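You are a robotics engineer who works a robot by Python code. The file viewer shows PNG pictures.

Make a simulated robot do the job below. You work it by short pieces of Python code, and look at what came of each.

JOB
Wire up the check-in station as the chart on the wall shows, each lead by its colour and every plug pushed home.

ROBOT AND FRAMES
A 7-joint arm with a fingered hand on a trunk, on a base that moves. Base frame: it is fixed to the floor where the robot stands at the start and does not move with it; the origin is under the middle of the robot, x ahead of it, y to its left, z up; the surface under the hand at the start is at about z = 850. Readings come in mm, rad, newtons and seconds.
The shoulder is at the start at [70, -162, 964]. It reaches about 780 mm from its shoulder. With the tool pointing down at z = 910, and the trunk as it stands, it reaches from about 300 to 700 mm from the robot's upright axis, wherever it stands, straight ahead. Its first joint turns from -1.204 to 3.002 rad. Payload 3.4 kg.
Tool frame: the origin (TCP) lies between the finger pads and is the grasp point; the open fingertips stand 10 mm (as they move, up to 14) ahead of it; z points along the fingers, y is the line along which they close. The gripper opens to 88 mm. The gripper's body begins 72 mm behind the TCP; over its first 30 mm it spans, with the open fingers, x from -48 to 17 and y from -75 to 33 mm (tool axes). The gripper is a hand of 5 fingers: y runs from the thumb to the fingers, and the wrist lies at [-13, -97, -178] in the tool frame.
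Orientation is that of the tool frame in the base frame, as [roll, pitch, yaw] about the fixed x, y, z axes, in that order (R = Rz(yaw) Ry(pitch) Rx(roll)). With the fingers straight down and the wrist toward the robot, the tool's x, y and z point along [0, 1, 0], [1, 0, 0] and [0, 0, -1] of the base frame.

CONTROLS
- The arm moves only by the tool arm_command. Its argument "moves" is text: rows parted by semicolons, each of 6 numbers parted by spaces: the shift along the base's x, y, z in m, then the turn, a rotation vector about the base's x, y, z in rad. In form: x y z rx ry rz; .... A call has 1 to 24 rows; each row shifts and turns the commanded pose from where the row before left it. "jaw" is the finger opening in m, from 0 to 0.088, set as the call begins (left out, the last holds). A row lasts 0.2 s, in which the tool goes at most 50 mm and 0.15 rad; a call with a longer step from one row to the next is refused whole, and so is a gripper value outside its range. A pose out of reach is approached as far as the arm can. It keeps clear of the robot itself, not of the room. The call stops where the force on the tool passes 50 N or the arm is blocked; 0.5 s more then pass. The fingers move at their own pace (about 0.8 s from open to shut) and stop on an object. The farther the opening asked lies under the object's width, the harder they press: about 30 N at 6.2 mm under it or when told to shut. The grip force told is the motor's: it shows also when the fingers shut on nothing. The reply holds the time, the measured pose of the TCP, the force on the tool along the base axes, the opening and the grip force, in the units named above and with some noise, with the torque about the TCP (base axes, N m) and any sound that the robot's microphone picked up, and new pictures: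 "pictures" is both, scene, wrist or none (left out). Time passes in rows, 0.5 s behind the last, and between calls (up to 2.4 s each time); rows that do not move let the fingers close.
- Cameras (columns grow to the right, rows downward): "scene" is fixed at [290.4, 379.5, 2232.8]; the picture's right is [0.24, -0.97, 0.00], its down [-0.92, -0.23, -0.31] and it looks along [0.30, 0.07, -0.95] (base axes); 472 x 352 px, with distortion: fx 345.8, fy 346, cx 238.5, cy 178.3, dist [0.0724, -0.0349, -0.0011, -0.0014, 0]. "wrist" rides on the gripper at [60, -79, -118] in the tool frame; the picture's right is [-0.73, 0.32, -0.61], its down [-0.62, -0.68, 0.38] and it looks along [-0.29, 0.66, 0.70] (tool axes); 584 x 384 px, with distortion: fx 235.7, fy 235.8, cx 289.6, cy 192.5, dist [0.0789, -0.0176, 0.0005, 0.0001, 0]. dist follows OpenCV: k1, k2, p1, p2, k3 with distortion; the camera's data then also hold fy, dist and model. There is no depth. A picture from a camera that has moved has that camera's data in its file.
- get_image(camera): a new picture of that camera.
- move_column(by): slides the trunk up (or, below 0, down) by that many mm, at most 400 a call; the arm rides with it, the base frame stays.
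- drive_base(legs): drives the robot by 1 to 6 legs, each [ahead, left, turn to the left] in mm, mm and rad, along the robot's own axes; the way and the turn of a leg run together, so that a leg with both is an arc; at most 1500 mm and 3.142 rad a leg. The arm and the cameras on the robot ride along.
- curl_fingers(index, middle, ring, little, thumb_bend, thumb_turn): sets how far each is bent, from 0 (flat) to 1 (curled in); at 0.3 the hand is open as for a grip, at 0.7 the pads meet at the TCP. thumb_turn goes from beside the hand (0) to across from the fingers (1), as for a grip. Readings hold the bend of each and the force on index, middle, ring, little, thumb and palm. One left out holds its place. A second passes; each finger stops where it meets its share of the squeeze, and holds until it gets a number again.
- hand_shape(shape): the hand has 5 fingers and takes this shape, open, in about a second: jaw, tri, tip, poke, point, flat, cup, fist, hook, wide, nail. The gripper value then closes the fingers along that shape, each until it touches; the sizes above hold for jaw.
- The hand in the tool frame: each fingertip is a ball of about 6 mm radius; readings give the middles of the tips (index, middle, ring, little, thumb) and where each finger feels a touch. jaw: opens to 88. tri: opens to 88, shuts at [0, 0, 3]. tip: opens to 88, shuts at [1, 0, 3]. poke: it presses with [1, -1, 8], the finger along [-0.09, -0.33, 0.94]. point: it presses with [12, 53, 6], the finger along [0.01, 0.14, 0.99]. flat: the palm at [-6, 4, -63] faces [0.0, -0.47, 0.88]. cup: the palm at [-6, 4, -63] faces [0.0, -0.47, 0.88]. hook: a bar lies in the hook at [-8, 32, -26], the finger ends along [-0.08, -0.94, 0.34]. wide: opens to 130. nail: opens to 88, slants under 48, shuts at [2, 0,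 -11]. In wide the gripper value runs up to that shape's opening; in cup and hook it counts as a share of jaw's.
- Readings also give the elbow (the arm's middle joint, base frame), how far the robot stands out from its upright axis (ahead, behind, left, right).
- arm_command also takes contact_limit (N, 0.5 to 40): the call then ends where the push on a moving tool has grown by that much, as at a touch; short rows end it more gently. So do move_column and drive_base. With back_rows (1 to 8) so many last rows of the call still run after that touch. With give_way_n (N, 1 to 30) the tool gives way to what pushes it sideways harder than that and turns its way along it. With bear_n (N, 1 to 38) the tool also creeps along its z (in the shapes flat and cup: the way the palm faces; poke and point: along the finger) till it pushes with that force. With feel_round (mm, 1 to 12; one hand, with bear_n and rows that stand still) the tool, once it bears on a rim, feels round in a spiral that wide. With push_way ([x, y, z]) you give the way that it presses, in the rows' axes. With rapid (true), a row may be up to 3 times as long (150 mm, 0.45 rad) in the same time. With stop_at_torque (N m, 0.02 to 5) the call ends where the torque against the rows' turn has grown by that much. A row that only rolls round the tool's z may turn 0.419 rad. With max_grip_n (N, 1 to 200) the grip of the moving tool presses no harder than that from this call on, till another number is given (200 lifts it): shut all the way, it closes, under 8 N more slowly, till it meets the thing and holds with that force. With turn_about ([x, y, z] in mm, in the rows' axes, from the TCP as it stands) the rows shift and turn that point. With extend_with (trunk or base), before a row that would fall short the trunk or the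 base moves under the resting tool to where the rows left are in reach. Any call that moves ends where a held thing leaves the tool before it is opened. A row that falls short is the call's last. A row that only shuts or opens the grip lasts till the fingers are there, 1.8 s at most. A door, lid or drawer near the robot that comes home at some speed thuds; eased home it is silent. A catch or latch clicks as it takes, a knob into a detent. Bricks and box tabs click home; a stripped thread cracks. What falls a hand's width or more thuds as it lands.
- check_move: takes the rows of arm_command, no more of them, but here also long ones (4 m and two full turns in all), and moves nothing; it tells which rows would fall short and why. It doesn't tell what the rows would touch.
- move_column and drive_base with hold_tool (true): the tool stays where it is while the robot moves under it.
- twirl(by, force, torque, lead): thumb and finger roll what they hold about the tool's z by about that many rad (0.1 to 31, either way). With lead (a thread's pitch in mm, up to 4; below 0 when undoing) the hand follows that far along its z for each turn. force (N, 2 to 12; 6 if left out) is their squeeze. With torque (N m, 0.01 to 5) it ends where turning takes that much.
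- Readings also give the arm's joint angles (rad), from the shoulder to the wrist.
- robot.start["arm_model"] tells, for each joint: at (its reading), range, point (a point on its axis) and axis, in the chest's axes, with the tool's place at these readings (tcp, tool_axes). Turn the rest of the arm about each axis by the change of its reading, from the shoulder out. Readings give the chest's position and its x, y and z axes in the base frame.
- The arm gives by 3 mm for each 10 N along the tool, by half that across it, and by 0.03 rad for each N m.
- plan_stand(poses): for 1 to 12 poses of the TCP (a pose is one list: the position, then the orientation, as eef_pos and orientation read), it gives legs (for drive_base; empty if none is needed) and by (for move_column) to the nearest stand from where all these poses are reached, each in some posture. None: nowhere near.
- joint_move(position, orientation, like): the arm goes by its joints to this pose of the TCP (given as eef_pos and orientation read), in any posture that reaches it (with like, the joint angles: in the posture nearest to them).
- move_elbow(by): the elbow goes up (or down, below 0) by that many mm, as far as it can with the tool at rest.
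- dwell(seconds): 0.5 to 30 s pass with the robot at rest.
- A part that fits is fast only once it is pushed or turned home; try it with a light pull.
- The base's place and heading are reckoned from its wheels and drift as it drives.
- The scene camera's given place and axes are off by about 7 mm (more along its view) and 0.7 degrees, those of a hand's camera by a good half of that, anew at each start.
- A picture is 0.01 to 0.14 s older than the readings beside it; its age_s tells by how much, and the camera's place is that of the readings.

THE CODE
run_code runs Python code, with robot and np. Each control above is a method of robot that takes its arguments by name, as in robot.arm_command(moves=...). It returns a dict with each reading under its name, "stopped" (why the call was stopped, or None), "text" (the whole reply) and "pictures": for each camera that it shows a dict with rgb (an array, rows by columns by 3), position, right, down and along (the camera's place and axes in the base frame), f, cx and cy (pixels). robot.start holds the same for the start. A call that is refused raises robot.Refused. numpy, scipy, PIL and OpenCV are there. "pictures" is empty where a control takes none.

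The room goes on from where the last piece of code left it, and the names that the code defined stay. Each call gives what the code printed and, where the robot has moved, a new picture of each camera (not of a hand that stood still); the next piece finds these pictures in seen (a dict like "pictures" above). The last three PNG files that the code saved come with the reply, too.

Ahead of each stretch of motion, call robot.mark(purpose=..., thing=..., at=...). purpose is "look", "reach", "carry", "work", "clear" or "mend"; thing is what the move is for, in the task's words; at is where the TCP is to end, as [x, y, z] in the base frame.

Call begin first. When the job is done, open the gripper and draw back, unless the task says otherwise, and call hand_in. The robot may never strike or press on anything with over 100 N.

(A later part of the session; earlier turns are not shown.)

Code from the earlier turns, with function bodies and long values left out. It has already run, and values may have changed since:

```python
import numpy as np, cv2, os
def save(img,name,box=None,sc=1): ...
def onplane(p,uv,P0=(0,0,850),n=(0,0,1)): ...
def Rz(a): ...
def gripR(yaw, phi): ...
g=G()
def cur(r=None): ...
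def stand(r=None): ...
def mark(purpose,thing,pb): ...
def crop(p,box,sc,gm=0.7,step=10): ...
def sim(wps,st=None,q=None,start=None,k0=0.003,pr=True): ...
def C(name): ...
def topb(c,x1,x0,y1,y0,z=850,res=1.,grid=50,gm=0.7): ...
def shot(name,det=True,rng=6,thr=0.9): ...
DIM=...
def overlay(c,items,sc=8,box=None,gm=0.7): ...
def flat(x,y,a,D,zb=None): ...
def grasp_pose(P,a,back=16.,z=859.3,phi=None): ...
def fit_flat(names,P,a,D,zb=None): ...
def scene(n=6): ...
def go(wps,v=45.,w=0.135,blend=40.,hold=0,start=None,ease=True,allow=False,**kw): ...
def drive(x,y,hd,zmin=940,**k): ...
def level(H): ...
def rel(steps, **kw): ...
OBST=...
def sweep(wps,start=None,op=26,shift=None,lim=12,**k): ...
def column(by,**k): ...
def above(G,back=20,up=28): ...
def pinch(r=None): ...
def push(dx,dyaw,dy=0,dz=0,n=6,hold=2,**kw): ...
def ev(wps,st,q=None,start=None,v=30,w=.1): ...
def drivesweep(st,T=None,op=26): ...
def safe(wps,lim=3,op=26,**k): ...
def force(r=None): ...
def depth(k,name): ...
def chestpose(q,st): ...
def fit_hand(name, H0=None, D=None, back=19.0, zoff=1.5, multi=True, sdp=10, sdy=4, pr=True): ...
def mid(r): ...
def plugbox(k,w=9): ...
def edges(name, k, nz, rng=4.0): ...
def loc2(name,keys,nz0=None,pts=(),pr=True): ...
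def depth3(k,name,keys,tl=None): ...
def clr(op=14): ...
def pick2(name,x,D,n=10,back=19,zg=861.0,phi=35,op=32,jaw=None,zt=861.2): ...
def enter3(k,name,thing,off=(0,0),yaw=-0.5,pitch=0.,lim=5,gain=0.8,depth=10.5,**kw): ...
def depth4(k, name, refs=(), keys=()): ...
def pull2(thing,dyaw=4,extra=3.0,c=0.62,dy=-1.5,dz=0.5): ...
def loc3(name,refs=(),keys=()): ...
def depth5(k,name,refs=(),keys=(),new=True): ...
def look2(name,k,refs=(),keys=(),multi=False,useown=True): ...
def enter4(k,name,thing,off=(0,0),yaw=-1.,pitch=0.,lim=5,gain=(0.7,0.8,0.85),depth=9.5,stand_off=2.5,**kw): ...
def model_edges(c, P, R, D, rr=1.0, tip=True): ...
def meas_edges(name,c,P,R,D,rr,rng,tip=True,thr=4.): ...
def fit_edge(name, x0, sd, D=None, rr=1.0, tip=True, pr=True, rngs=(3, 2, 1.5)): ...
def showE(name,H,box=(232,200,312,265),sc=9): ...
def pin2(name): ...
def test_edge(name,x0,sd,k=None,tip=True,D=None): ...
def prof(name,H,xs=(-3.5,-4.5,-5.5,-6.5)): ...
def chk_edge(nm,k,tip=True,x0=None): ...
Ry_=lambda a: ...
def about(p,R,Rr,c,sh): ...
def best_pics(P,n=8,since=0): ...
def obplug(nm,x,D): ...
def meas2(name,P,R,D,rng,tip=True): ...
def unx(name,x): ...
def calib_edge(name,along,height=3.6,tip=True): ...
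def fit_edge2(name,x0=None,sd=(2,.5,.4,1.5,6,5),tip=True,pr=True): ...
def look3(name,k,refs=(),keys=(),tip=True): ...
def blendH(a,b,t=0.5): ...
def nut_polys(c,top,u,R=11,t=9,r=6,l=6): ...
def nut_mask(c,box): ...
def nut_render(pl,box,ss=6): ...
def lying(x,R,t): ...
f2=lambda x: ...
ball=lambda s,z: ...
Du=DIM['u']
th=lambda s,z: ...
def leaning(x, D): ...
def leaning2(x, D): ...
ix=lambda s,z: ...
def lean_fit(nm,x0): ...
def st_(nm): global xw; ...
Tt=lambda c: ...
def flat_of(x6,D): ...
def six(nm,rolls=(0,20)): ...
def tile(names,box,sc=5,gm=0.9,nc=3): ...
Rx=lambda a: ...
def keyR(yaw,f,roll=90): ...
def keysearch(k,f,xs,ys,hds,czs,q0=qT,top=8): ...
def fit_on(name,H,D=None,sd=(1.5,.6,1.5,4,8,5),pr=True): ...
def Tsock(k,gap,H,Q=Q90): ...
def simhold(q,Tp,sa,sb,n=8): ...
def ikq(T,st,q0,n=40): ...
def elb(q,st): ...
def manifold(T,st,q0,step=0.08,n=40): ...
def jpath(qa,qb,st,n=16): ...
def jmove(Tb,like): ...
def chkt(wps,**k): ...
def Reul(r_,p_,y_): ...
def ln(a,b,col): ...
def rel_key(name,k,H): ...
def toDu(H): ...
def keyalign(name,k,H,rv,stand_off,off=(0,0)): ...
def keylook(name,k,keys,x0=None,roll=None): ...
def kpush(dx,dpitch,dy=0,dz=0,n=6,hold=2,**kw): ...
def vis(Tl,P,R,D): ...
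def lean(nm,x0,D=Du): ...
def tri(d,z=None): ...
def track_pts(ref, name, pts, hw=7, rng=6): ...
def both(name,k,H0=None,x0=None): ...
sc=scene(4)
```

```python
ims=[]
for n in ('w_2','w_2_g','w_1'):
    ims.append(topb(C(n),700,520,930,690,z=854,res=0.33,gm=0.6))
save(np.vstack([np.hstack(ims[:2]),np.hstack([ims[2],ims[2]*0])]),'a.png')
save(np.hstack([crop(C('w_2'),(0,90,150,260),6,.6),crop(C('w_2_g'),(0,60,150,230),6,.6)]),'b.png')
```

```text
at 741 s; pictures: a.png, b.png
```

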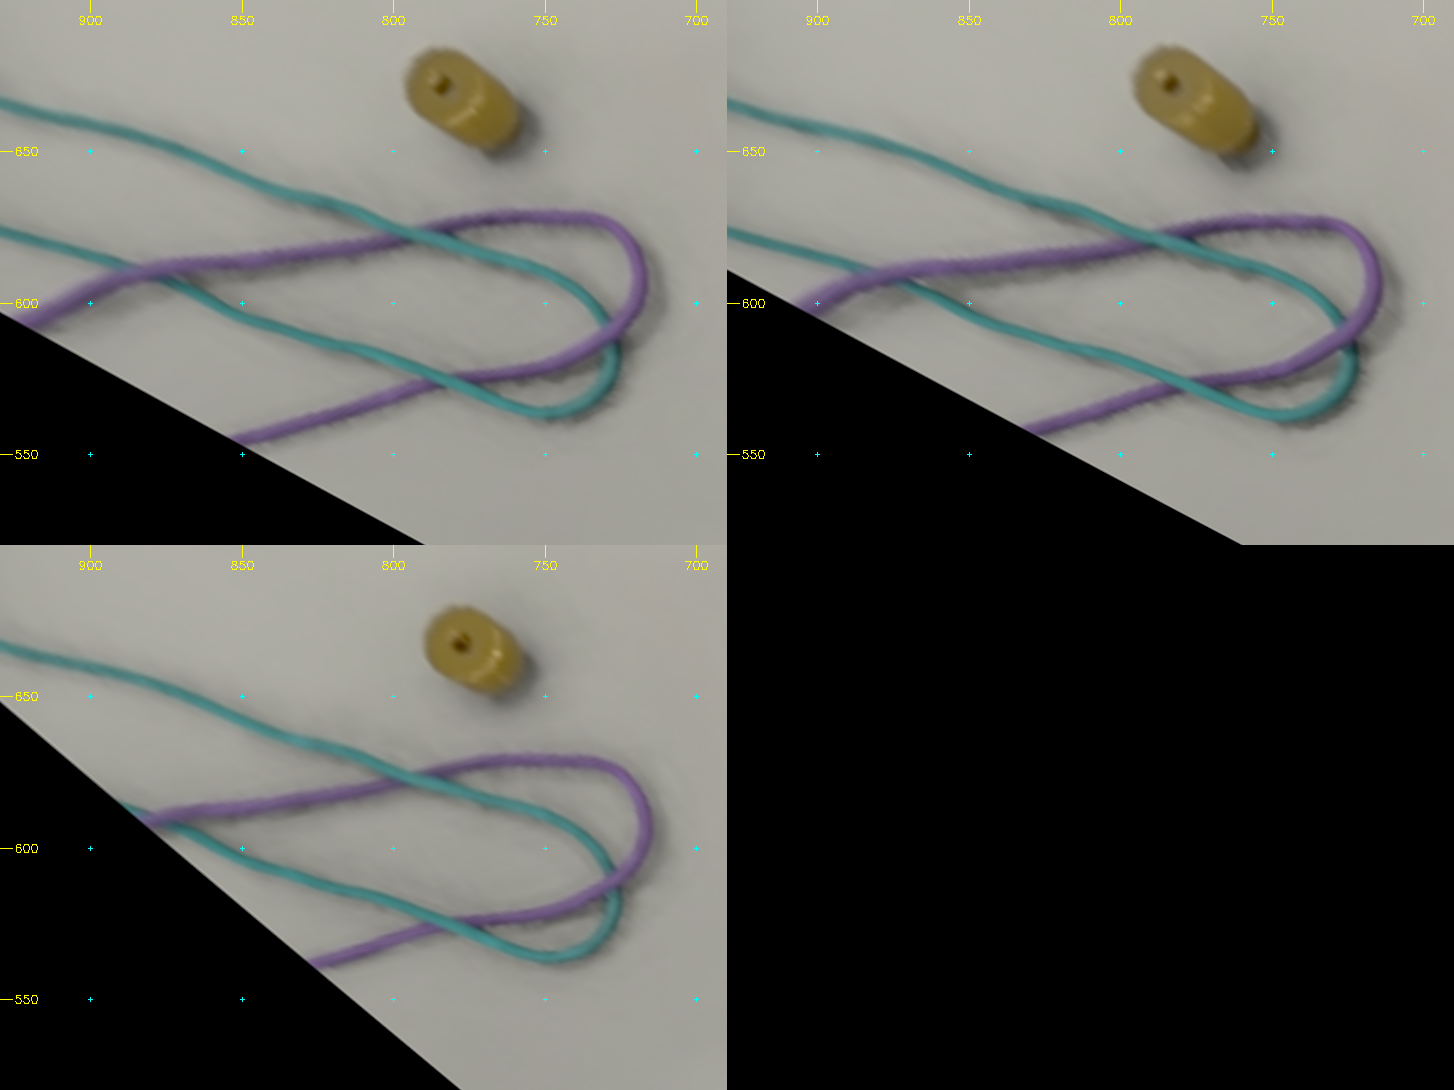

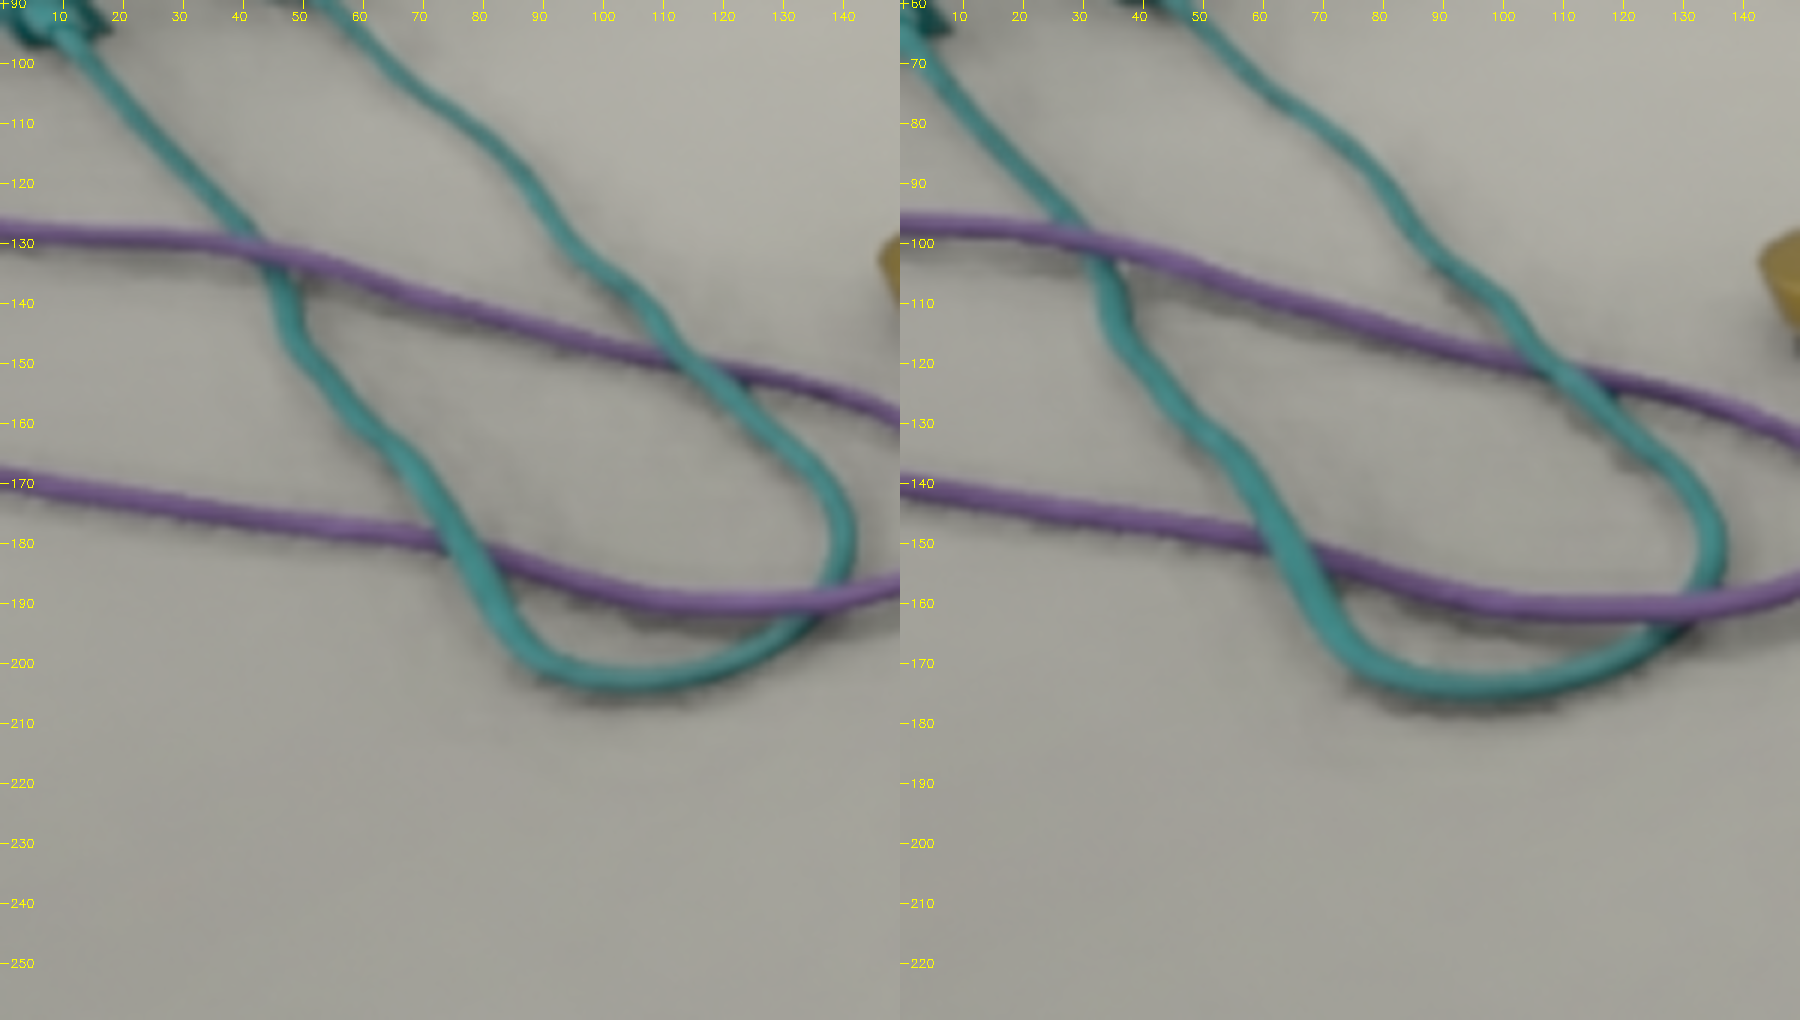

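```python
plugbox('cam'); Dl=DIM['lg']; print(Dl)
OBST['ybar']=(np.array([800,853,835.]),np.array([12,126,30.]),Rz(np.radians(5)))
s4=stand(); p1,R1=cur(); RT=[(p1+[-8,0,22],R1),(p1+[-50,0,65],gripR(5,22)),(np.array([745,20,1060.]),gripR(60,32))]
q4=ev(RT,s4,start=cur())[-1][3]; print(q4.round(2)); sweep(RT,op=26)
GT=grasp_pose([690,1013,0],75,18,861.5,33); ST=grasp_pose([492,965,0],103,18,861.5,33); GP=grasp_pose([565,1010,0],108,18,861.5,35)
out=[]
for x in (40,80,120,160):
 for y in (1060,1090):
  for hd in (40,47,55,62):
   for cz in (1200,1280):
    st=(x,y,hd,cz); S=chestpose(q4,(x,y,hd,s4[3])); S=(S[0]+[0,0,cz-s4[3]],S[1])
    W=[above(GT,8,40),GT,(GT[0]+[-30,-20,80],GT[1]),(ST[0]+[20,-10,70],ST[1]),ST,above(ST,8,50),above(GP,8,40),GP]
    o=ev(W,st,q=q4,start=S,v=35,w=.15)
    if len(o)==len(W) and max(a[0] for a in o)<3:
        out.append((round(float(min(min(a[1] for a in o),min(a[2] for a in o)-0.5)),2),st,S[0].round(),o[1][3].round(2),o[4][3].round(2),o[7][3].round(2)))
out.sort(key=lambda a:-a[0])
for a in out[:8]: print(a)
```

```text
{'L': 28.7, 'W': 15.0, 'H': 10.3, 'tl': 11.9, 'tw': 11.2, 'th': 7.5, 'rnd': False}
[ 1.03  2.32 -1.8   1.96  0.39 -0.21  2.32]
   clearance: {'p_cam': (3, 16, [899.0, -56.0, 976.0])}
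(0.24, (40, 1090, 40, 1200), array([569., 762., 980.]), array([ 1.08,  1.56, -1.81,  1.67,  0.09, -0.36,  2.54]), array([ 1.47,  2.06, -2.33,  2.01,  0.28,  0.06,  1.68]), array([ 1.26,  1.74, -2.11,  1.78,  0.51,  0.18,  1.64]))
(0.22, (40, 1090, 47, 1200), array([605., 829., 980.]), array([ 1.44,  1.72, -2.21,  1.68, -0.02, -0.32,  2.65]), array([ 1.47,  2.23, -2.35,  1.98,  0.11,  0.13,  1.82]), array([ 1.45,  1.93, -2.28,  1.77,  0.26,  0.21,  1.85]))
(0.2, (40, 1060, 47, 1200), array([605., 799., 980.]), array([ 1.29,  1.65, -2.07,  1.71,  0.  , -0.4 ,  2.67]), array([ 1.52,  2.2 , -2.37,  2.05,  0.09,  0.01,  1.85]), array([ 1.51,  1.9 , -2.31,  1.83,  0.24,  0.11,  1.87]))
(0.19, (40, 1060, 40, 1200), array([569., 732., 980.]), array([ 1.06,  1.5 , -1.76,  1.69,  0.16, -0.44,  2.48]), array([ 1.55,  2.03, -2.38,  2.07,  0.18, -0.05,  1.78]), array([ 1.48,  1.72, -2.27,  1.83,  0.48,  0.07,  1.68]))
(0.18, (80, 1090, 40, 1200), array([609., 762., 980.]), array([ 1.27,  1.63, -2.05,  1.84, -0.04, -0.46,  2.64]), array([ 1.49,  2.18, -2.39,  2.11,  0.07,  0.03,  1.79]), array([ 1.5 ,  1.87, -2.32,  1.92,  0.23,  0.08,  1.82]))
(0.17, (80, 1090, 47, 1200), array([645., 829., 980.]), array([ 1.54,  1.83, -2.31,  1.84, -0.04, -0.42,  2.57]), array([ 1.49,  2.35, -2.4 ,  2.08, -0.06,  0.1 ,  1.89]), array([ 1.51,  2.05, -2.34,  1.91,  0.07,  0.14,  1.94]))
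(0.14, (40, 1060, 55, 1200), array([636., 880., 980.]), array([ 1.58,  1.88, -2.32,  1.72,  0.05, -0.36,  2.54]), array([ 1.5 ,  2.39, -2.38,  2.02, -0.03,  0.1 ,  1.95]), array([ 1.53,  2.09, -2.33,  1.81,  0.09,  0.17,  1.99]))
(0.14, (80, 1060, 47, 1200), array([645., 799., 980.]), array([ 1.44,  1.74, -2.23,  1.88, -0.06, -0.51,  2.66]), array([ 1.52,  2.31, -2.42,  2.16, -0.06, -0.02,  1.9 ]), array([ 1.56,  2.01, -2.36,  1.97,  0.06,  0.03,  1.97]))
at 741 s; pictures: none, as the robot has not moved
```

```python
mark('clear','pink lead: plug in CAMERA USB',RT[1][0])
rel([(1,0,0.3),(0,0,0)],jaw=0.026)
p1,R1=cur(); RT=[(p1+[-5,0,24],R1),(p1+[-45,0,68],gripR(5,22)),(np.array([745,20,1060.]),gripR(60,32))]; safe(RT,op=26,lim=2,blend=20)
go(RT,v=32,blend=20)
shot('p_28',rng=8,thr=.85); save(topb(scene(2),1000,460,560,-520,res=1.0),'b.png')
st=(40,1088,42,stand()[3]); assert drivesweep(st)>30
mark('reach','teal lead: rear plug, to undo the weave with purple',GT[0])
drive(*st[:3]); column(-75)
shot('t_0',det=False)
```

```text
t 741.9 tcp [900.2 -56.1 975.5] yaw/tilt/roll [-2.2, 16.7, -0.9] F [-0.2  0.2 -0.1] w 25.5 gf 0.0 q [ 0.85  1.5  -1.42  0.91  1.1  -1.12  2.23] stop: None
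     joints allow a turn about the tool's z of: [0.349, -1.396]
     stops so far: 1, the hardest at 54 N
    [0.0, 0.0, 0.1, 0.0, 0.1, 0.0] [1.8, 16.2, 2.4] [1.6, -19.6, 2.1]
   clearance: {'camb': (12, 16, [900.0, -56.0, 976.0]), 'p_cam': (3, 16, [900.0, -56.0, 976.0])}
t 745.4 tcp [ 745.3   20.3 1061.7] yaw/tilt/roll [60.2, 32.1, -0.2] F [-0.1  0.2  0.2] w 27.1 gf 0.0 q [ 1.05  2.33 -1.8   2.    0.4  -0.24  2.29] stop: None
     joints allow a turn about the tool's z of: [2.443, -1.92]
     stops so far: 1, the hardest at 54 N
p_28  PU12(0.0,-2.0|0.47) PU5(1.0,-0.5|0.57) cPOW(2.5,-1.0|0.49) cVID(0.5,-2.0|0.35) USB1(0.5,-2.2|0.92) sVID(0.8,-0.5|0.52) scPOW(1.0,-1.0|0.49) scLAN(0.5,-1.8|0.97) cam(-0.2,8.0|0.43) prLAN(-6.0,-3.0|0.97)
   drive: clearance (135, 'f_pinRL', 0, [701.0, 194.0, 1062.0]) base x max 178 hand [[745.0, 20.0, 1062.0], [648.0, 427.0, 1062.0], [581.0, 779.0, 1062.0]]
t 750.2 tcp [ 579.2  778.2 1060.3] yaw/tilt/roll [54.6, 32.2, -0.2] F [ 0.1  0.7 -0.2] w 27.1 gf 0.1 q [ 1.05  2.33 -1.8   1.99  0.4  -0.24  2.29] stop: None
     stops so far: 1, the hardest at 54 N
   stand [  40.3 1089.5   41.8 1280.5]
t 751.7 tcp [578.9 778.6 986.4] yaw/tilt/roll [54.6, 32.2, -0.2] F [ 0.3 -0.6 -0.8] w 27.1 gf 0.0 q [ 1.05  2.33 -1.8   1.99  0.4  -0.24  2.29] stop: None
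     stops so far: 1, the hardest at 54 N
at 752 s; pictures: scene, wrist, b.png
```

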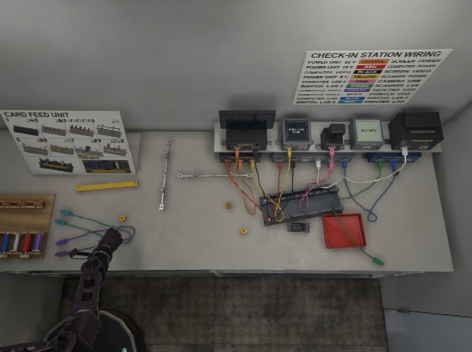

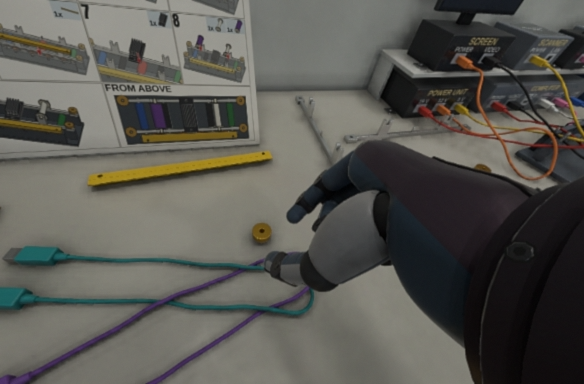

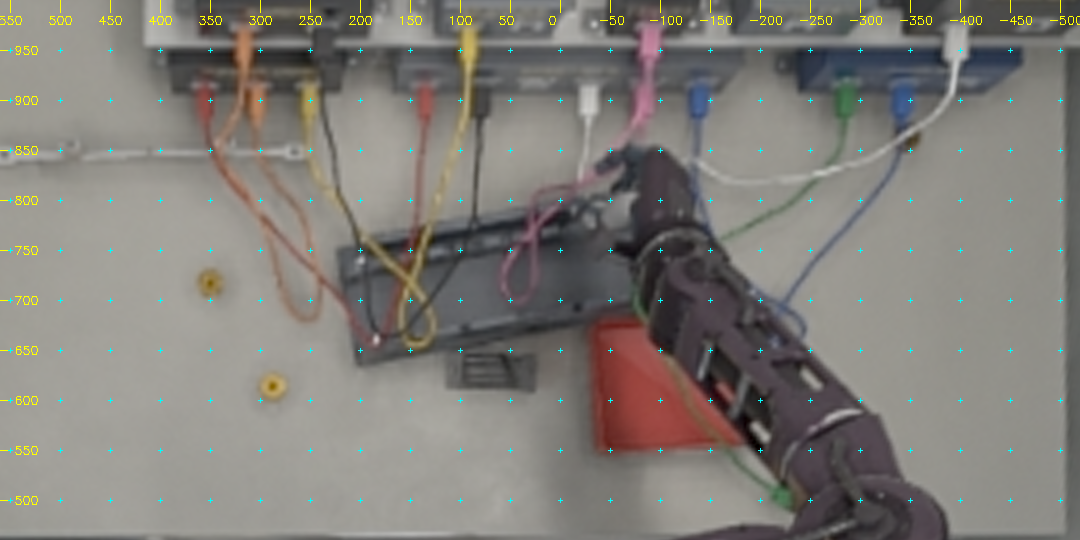

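```python
c=C('t_0'); print(onplane(c,np.array([[261,232.]]),864).round(1),onplane(c,np.array([[20,256.],[56,256]]),856).round(1))
xt,e=fit_flat(['t_0'],onplane(c,np.array([[20,256.]]),856)[0][:2],75,Dl); print(xt.round(1),e)
im0=overlay(c,[flat(*xt,Dl)+(Dl,)])
GT=grasp_pose([xt[0],xt[1],0],xt[2],18,861.5,33); a=np.radians(xt[2]); dd=np.array([np.cos(a),np.sin(a),0]); rr=np.array([dd[1],-dd[0],0]); Lk=(GT[0]+[0,0,26]-4*dd-7*rr,GT[1])
W=[((cur()[0]+Lk[0])/2+[10,0,-5],gripR(68,33)),Lk]; safe(W,lim=8); go(W,v=36,hold=1)
shot('t_1',det=False); xt,e=fit_flat(['t_1'],xt[:2],xt[2],Dl); print(xt.round(1),e); save(np.hstack([im0,overlay(C('t_1'),[flat(*xt,Dl)+(Dl,)])]),'a.png')
```

```text
[[658.1 774.4 864. ]] [[ 689.4 1011.   856. ]
 [ 681.8  981.5  856. ]]
[ 689.6 1009.    73.5] 0.48903317570515487
   clearance: all over 12
t 754.4 tcp [676.8 988.3 886.3] yaw/tilt/roll [73.2, 32.9, 0.1] F [ 0.8 -0.1 -0.4] w 27.1 gf 0.1 q [ 1.35  1.67 -2.02  1.78  0.2  -0.43  2.41] stop: None
     joints allow a turn about the tool's z of: [2.269, -0.175]
     stops so far: 1, the hardest at 54 N
[ 687.9 1008.9   73.8] 0.47787973000250816
at 754 s; pictures: scene, wrist, a.png
```

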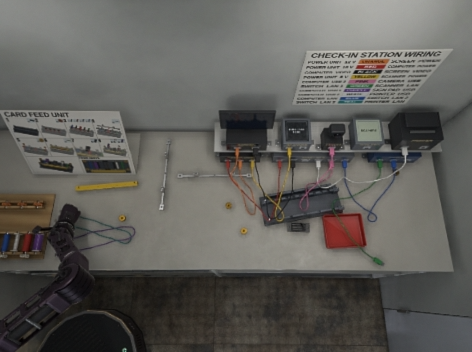

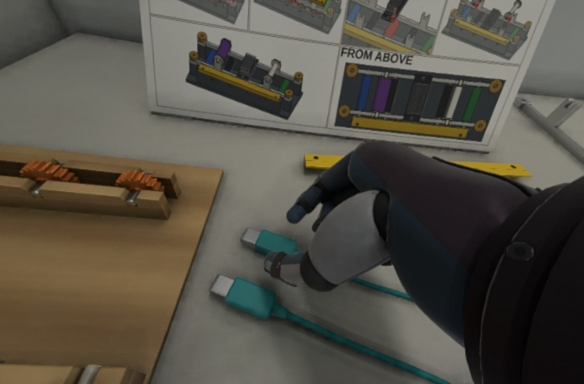

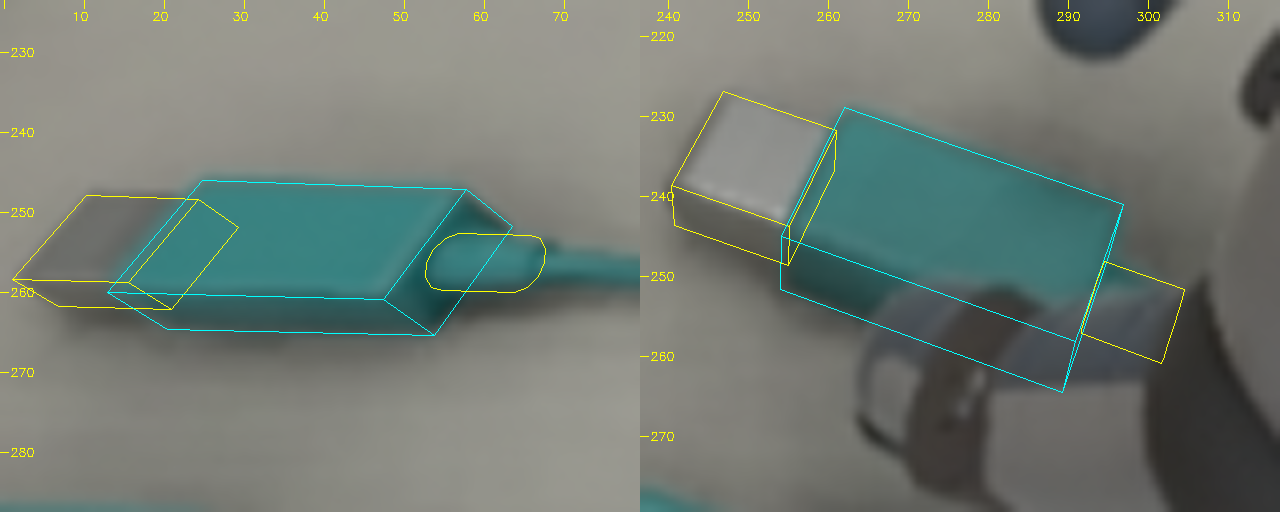

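```python
im=pick2('t_1',xt,Dl,n=12,back=18,zg=861.6,phi=33,op=26,zt=861.8); save(im,'a.png')
```

```text
clearance: all over 12
t 755.5 tcp [682.3 992.4 862.9] yaw/tilt/roll [74.3, 33.2, -0.2] F [ 0.3  0.4 -0.3] w 27.1 gf 0.0 q [ 1.34  1.6  -2.1   1.7  -0.02 -0.39  2.66] stop: None
     joints allow a turn about the tool's z of: [2.269, 0.0]
     stops so far: 1, the hardest at 54 N
t 756.2 tcp [683.3 992.2 862.5] yaw/tilt/roll [74.3, 33.2, -0.2] F [-0.3 -0.  -0.2] w 27.1 gf 0.1 q [ 1.34  1.59 -2.11  1.7  -0.03 -0.39  2.67] stop: None
     joints allow a turn about the tool's z of: [2.269, 0.0]
     stops so far: 1, the hardest at 54 N
    [0.1, 0.1, 0.0, 0.0, 0.1, 0.1] [0.4, 19.4, 2.6] [0.4, -19.1, 1.2]
t 757.8 tcp [682.9 992.3 862.3] yaw/tilt/roll [74.4, 33.2, -0.2] F [-0.3 -0.1 -0.9] w 10.4 gf 12.1 q [ 1.33  1.59 -2.11  1.7  -0.03 -0.39  2.67] stop: None
     mean force: [0.06, -0.04, 0.05]
     touch: [[0.3, 6.5, 3.4], -, -, -, [-1.4, -9.7, 1.8]]
     joints allow a turn about the tool's z of: [2.269, 0.0]
     stops so far: 1, the hardest at 54 N
    [11.9, 0.0, 0.1, 0.0, 11.9, 0.0] [1.0, 8.9, 1.9] [-1.0, -12.7, 1.3]
t_1_g 
   hand: pinch in plug [-17.7  -0.1   4. ] rpy [-3.1  2.8  2. ] line 5.2 rms 0.53
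at 758 s; pictures: scene, wrist, a.png
```

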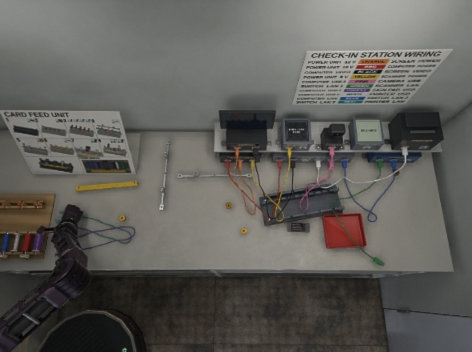

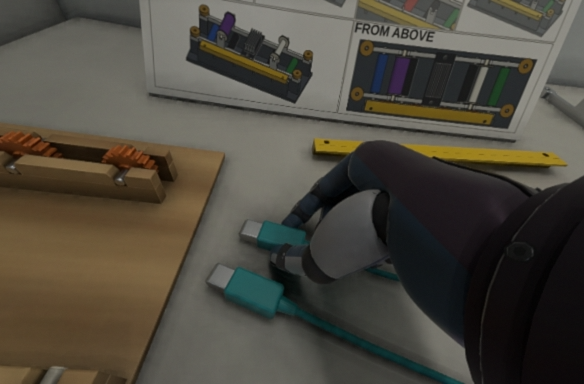

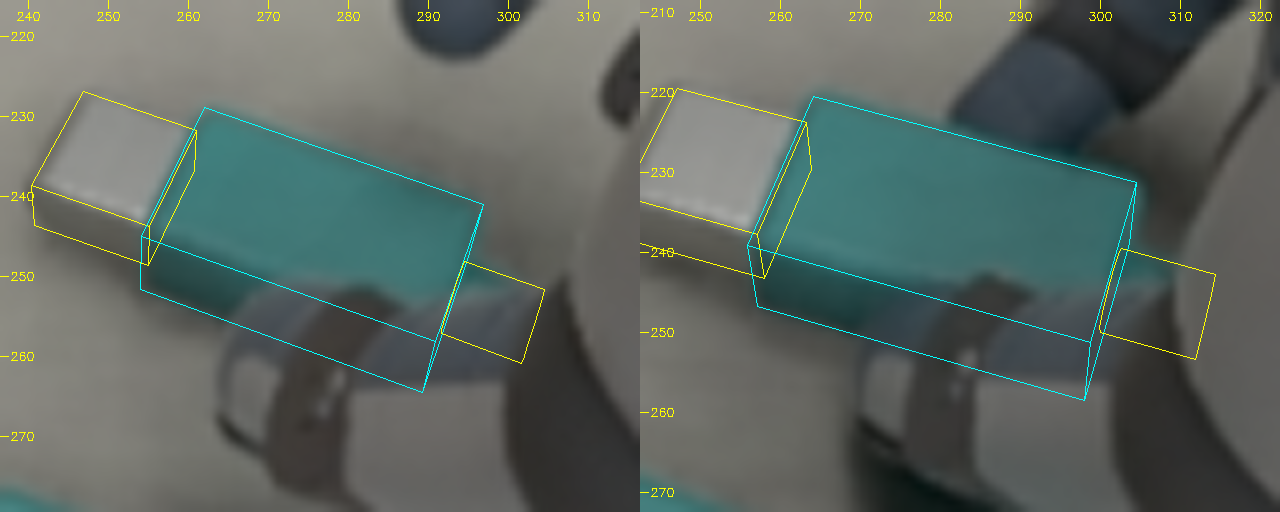

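```python
p1,R1=cur(); ST=grasp_pose([496,962,0],104,18,862.3,33)
W=[(p1+[-3,-6,35],R1),(np.array([655,968,955.]),gripR(80,33)),(np.array([570,962,960.]),gripR(94,33)),(np.array([503,944,905.]),ST[1])]
safe(W,op=14,lim=8,blend=30); sim(W+[ST])
mark('carry','teal lead: rear plug, to undo the weave with purple',ST[0])
go(W,v=26,blend=30,hold=1)
shot('t_2',det=False); save(topb(scene(3),800,440,1100,660,res=0.45),'a.png'); print(g.r['finger forces'])
```

```text
clearance: all over 12
   [680. 986. 897.] err 0.0 marg 0.32 [ 1.34  1.69 -1.99  1.76  0.28 -0.37  2.31] elbow [ 395.  776. 1197.] low 1187.0
   [655. 968. 955.] err 0.0 marg 0.58 [ 1.1   1.87 -1.65  1.88  0.74 -0.3   1.8 ] elbow [ 357.  750. 1233.] low 1197.0
   [570. 962. 960.] err 0.0 marg 0.45 [ 0.96  2.06 -1.67  2.06  0.71 -0.04  1.65] elbow [ 315.  736. 1272.] low 1233.0
   [503. 944. 905.] err 0.0 marg 0.44 [ 1.16  2.09 -2.06  2.05  0.57  0.14  1.49] elbow [ 291.  722. 1246.] low 1246.0
   [500. 945. 862.] err 0.0 marg 0.24 [ 1.42  2.05 -2.33  1.96  0.57  0.13  1.4 ] elbow [ 293.  720. 1205.] low 1205.0
t 761.5 tcp [503.2 944.  904.1] yaw/tilt/roll [103.8, 32.7, 0.2] F [ 0.3  0.3 -0.2] w 10.3 gf 11.3 q [ 1.2   2.1  -2.08  2.08  0.47  0.09  1.57] stop: None
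     touch: [[0.5, 6.5, 2.4], -, -, -, [1.8, -9.2, 2.5]]
     joints allow a turn about the tool's z of: [3.316, -1.745]
     stops so far: 1, the hardest at 54 N
[12.2, 0.0, 0.0, 0.0, 12.1, 0.1]
at 761 s; pictures: scene, wrist, a.png
```

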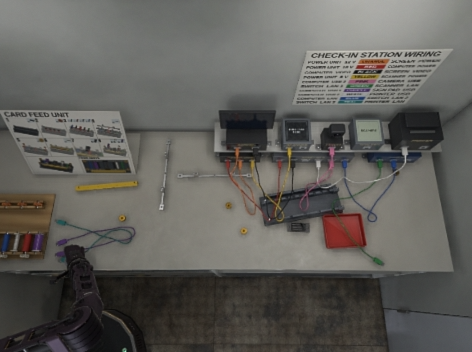

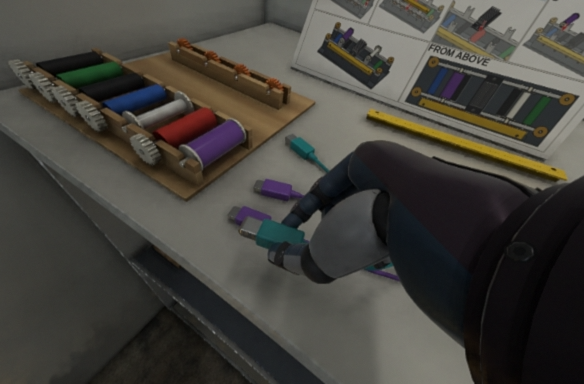

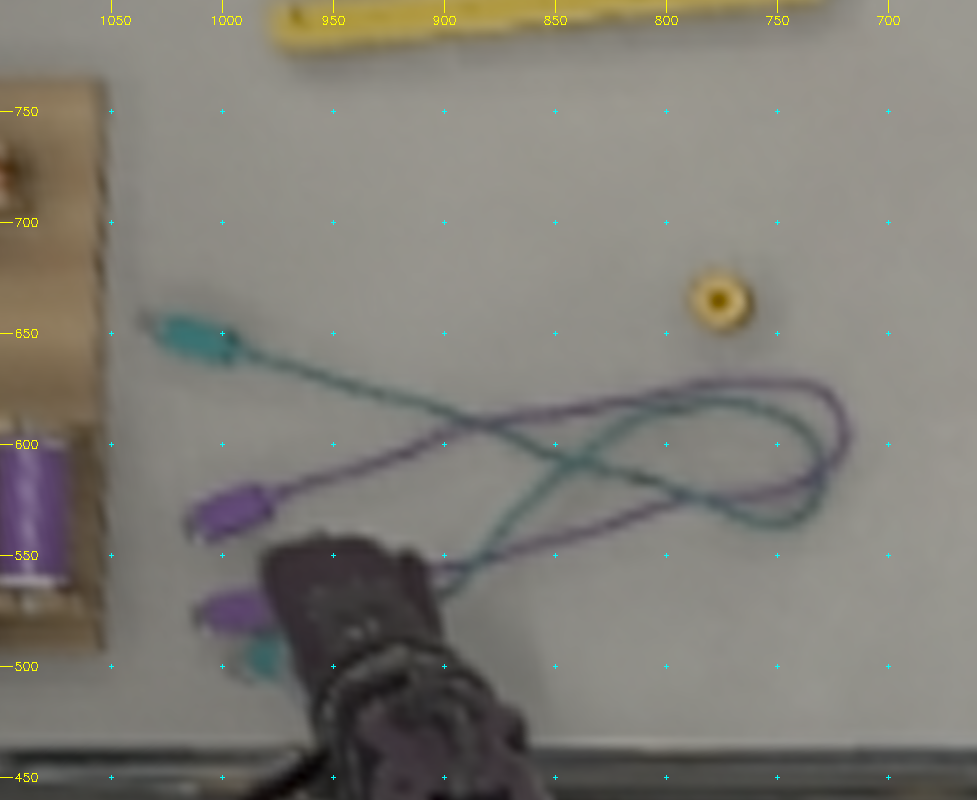

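```python
c=C('t_2'); xP1,e=fit_flat(['t_2'],onplane(c,np.array([[263,187.]]),857)[0][:2],106,Du); print(xP1.round(1),e); print('P2',onplane(c,np.array([[238,213.]]),858).round(1), 'edge',onplane(c,np.array([[150,262.],[250,350]]),851).round(1))
H=fit_hand('t_2',g.H0,multi=False); g.H=level(H)
ST=grasp_pose([492,964,0],105,18,862.3,31); print(ST[0])
go([(ST[0]+[0,0,12],ST[1]),ST],v=13,blend=8,hold=1); print(g.r['finger forces'],force().round(1))
mark('clear','teal lead: rear plug',ST[0]+[10,0,50])
rel([(0,0,0)],jaw=0.022)
shot('t_3',det=False); save(crop(C('t_3'),(200,150,340,290),6),'a.png')
```

```text
[ 563.8 1006.9  111.3] 0.46495462258878395
P2 [[ 521.8 1003.5  858. ]] edge [[ 450.6 1029.1  851. ]
 [ 447.8  929.4  851. ]]
   hand: pinch in plug [-17.9   0.2   3.3] rpy [-1.7  0.8 -0.2] line 4.3 rms 0.57
[496.65874281 946.61333513 862.3       ]
t 762.8 tcp [497.3 946.4 863. ] yaw/tilt/roll [105.0, 31.2, 0.0] F [-0.1  0.5  0. ] w 10.3 gf 11.7 q [ 1.44  2.08 -2.33  2.02  0.44  0.05  1.48] stop: None
     touch: [[1.2, 7.0, 2.7], -, -, -, [1.0, -8.9, 2.7]]
     joints allow a turn about the tool's z of: [2.618, -1.92]
     stops so far: 1, the hardest at 54 N
[12.2, 0.0, 0.1, 0.1, 12.2, 0.1] [-0.1  0.5  0. ]
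t 764.3 tcp [497.2 946.4 863.2] yaw/tilt/roll [105.0, 31.2, 0.0] F [-0.8  0.3 -0.8] w 19.8 gf 0.1 q [ 1.44  2.08 -2.32  2.02  0.44  0.05  1.48] stop: None
     mean force: [-0.09, -0.07, -0.05]
     joints allow a turn about the tool's z of: [2.618, -1.92]
     stops so far: 1, the hardest at 54 N
    [0.1, 0.1, 0.0, 0.1, 0.1, 0.0] [0.6, 17.3, 3.5] [0.0, -18.3, 3.1]
at 764 s; pictures: scene, wrist, a.png
```

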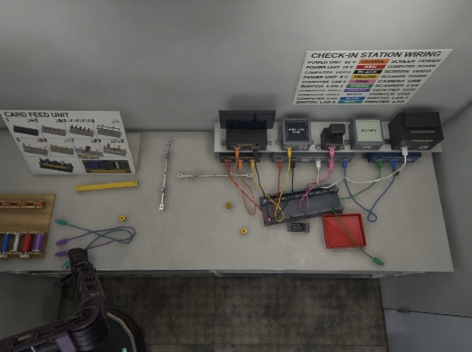

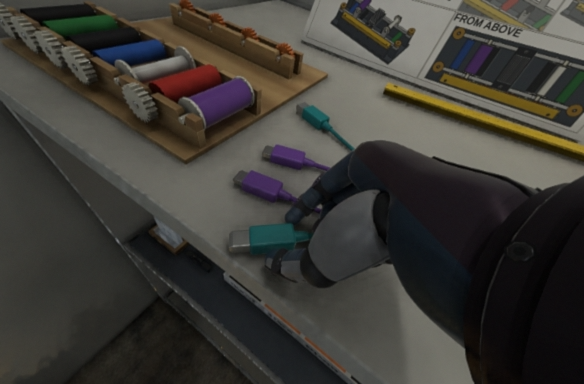

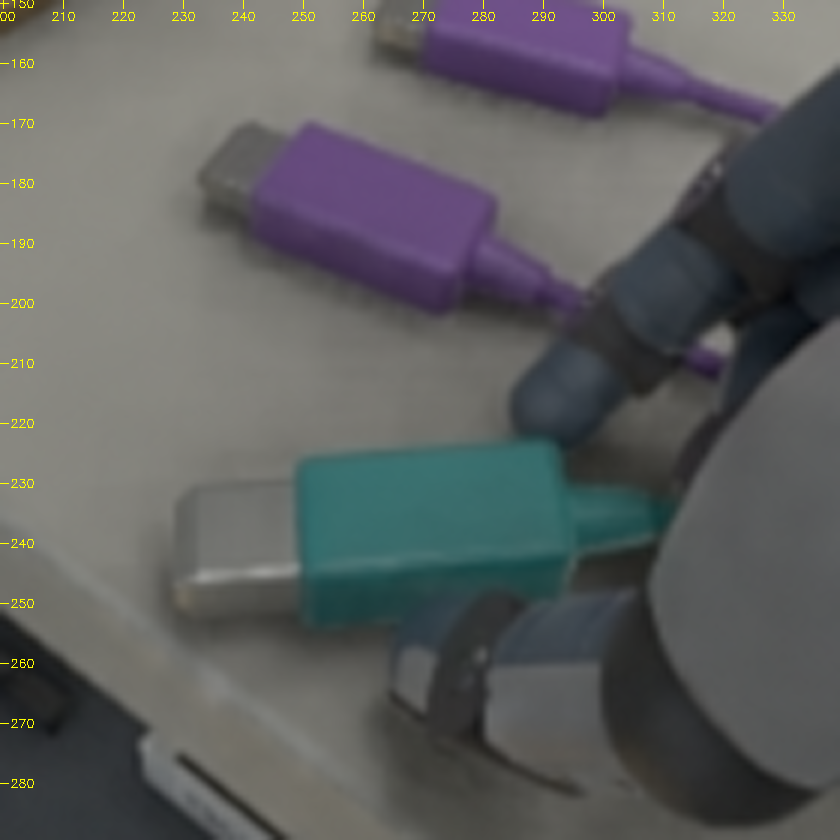

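```python
c=C('t_3'); x_,e=fit_flat(['t_3'],onplane(c,np.array([[249,238.]]),857)[0][:2],125,Dl); print(x_.round(1),e,'edge',onplane(c,np.array([[200,237.],[235,265]]),851).round(1))
xP1,e=fit_flat(['t_3'],xP1[:2],xP1[2],Du); print(xP1.round(1),e)
GP=grasp_pose([xP1[0],xP1[1],0],xP1[2],18,861.5,36); a=np.radians(xP1[2]); dd=np.array([np.cos(a),np.sin(a),0]); rr=np.array([dd[1],-dd[0],0]); Lk=(GP[0]+[0,0,24]-4*dd-7*rr,GP[1])
p1,R1=cur(); W=[(p1+[4,4,0],R1),(p1+[8,8,1],R1),(p1+[9,8,34],R1),Lk]; safe(W,lim=8,blend=8)
go(W[:2],v=4,blend=2)
mark('reach','purple lead: plug for COMPUTER USB 1',GP[0])
go(W[2:],v=18,blend=16,hold=1,jaw=0.026)
shot('u_1',det=False); xP1,e=fit_flat(['u_1'],xP1[:2],xP1[2],Du); print(xP1.round(1),e); save(overlay(C('u_1'),[flat(*xP1,Du)+(Du,)]),'a.png'); save(topb(scene(3),800,440,1100,660,res=0.45),'b.png')
```

```text
[481.1 965.8 134.9] 0.451303178912489 edge [[465.7 994.5 851. ]
 [464.8 963.3 851. ]]
[ 563.7 1007.4  110.9] 0.5255305902618242
   clearance: all over 12
t 765.3 tcp [504.  953.4 863.4] yaw/tilt/roll [105.0, 31.1, 0.1] F [-0.4  0.4  0.2] w 19.8 gf 0.0 q [ 1.46  2.05 -2.32  2.02  0.45  0.03  1.49] stop: None
     joints allow a turn about the tool's z of: [2.618, -1.92]
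     stops so far: 1, the hardest at 54 N
t 767.2 tcp [564.8 987.9 886.6] yaw/tilt/roll [110.8, 36.0, -0.1] F [-0.2 -0.5  0.4] w 22.7 gf 0.0 q [ 1.04  1.81 -1.91  1.81  0.48  0.25  1.68] stop: None
     joints allow a turn about the tool's z of: [1.92, -1.222]
     stops so far: 1, the hardest at 54 N
[ 564.1 1008.2  109.9] 0.4492024347268322
at 767 s; pictures: scene, wrist, a.png, b.png
```

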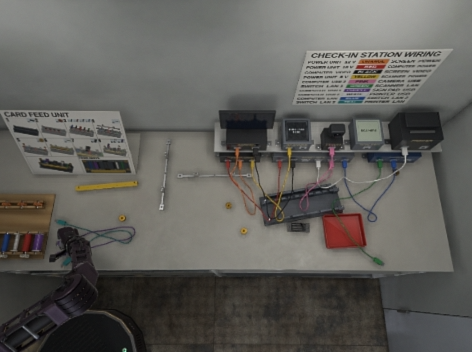

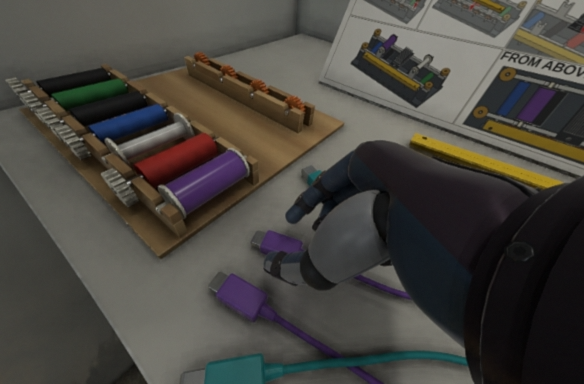

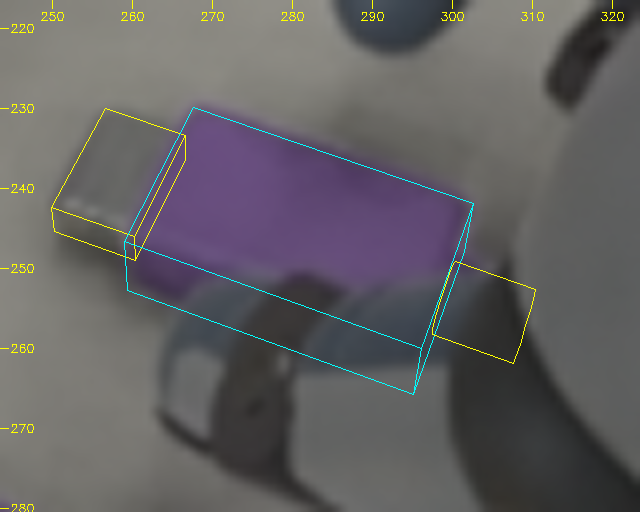

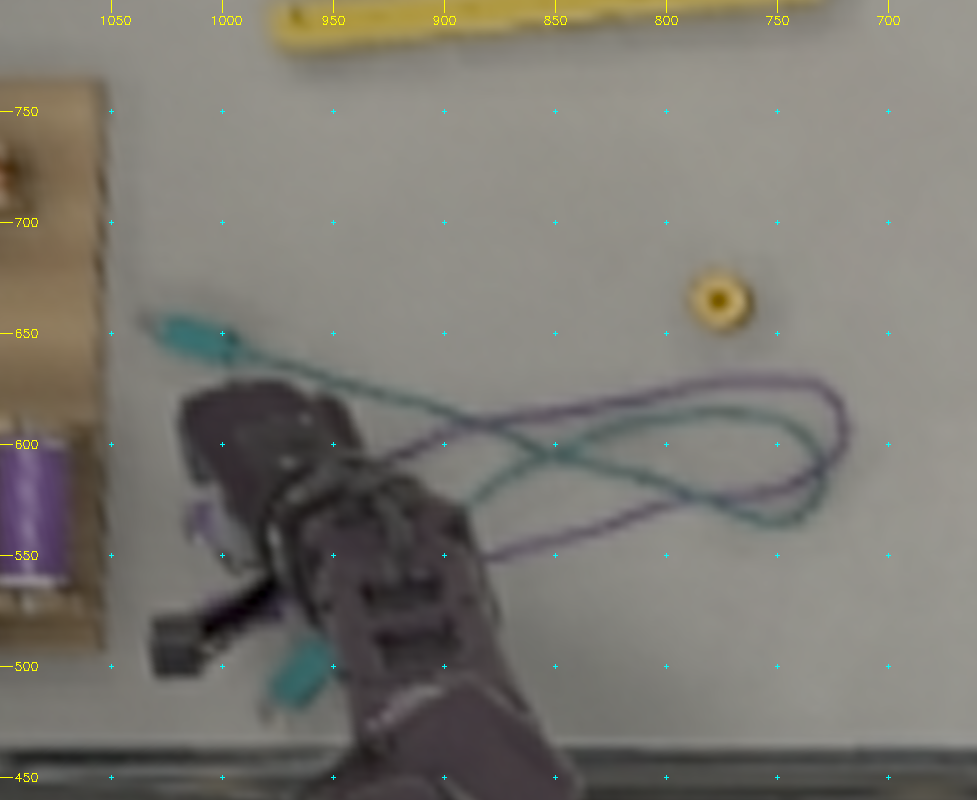

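```python
im=pick2('u_1',xP1,Du,n=14,back=18,zg=861.2,phi=36,op=24,zt=861.4)
m_,_=mid(g.r); al=(g.H[1].T@(m_-g.H[0])); print(al.round(1),pinch()[0].round(1))
Hc=calib_edge('u_1_g',al[0],height=pin2('u_1_g')[2]-855.6); save(np.hstack([im,cv2.resize(showE('u_1_g',Hc),(630,512))]),'a.png')
```

```text
clearance: all over 12
t 768.1 tcp [569.8 990.2 861.5] yaw/tilt/roll [110.0, 36.0, -0.1] F [-0.2 -0.1  0.2] w 22.7 gf 0.1 q [ 1.2   1.75 -2.1   1.75  0.64  0.26  1.51] stop: None
     joints allow a turn about the tool's z of: [2.269, -1.222]
     stops so far: 1, the hardest at 54 N
t 769.5 tcp [571.5 989.8 861.9] yaw/tilt/roll [109.8, 36.0, -0.1] F [-0.2 -0.3 -0.5] w 9.9 gf 14.0 q [ 1.2   1.75 -2.1   1.75  0.64  0.26  1.51] stop: None
     mean force: [0.1, -0.01, 0.42]
     touch: [[0.7, 7.7, 3.4], -, -, -, [1.0, -9.2, 1.9]]
     joints allow a turn about the tool's z of: [2.269, -1.222]
     stops so far: 1, the hardest at 54 N
    [14.3, 0.0, 0.1, 0.1, 14.4, 0.0] [1.6, 9.9, 4.7] [0.8, -12.9, 2.2]
u_1_g 
   hand: pinch in plug [-16.2  -0.1   3.9] rpy [-0.4  1.4 -0.2] line 5.2 rms 0.45
[-16.2  -0.    3.9] [569.  992.1 859.8]
   edge u_1_g 39 [-16.7   0.8   3.9   0.1   1.1   0.4] +- [0.1 0.1 0.1 0.  0.  0.4] med 0.16 px
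at 770 s; pictures: scene, wrist, a.png
```

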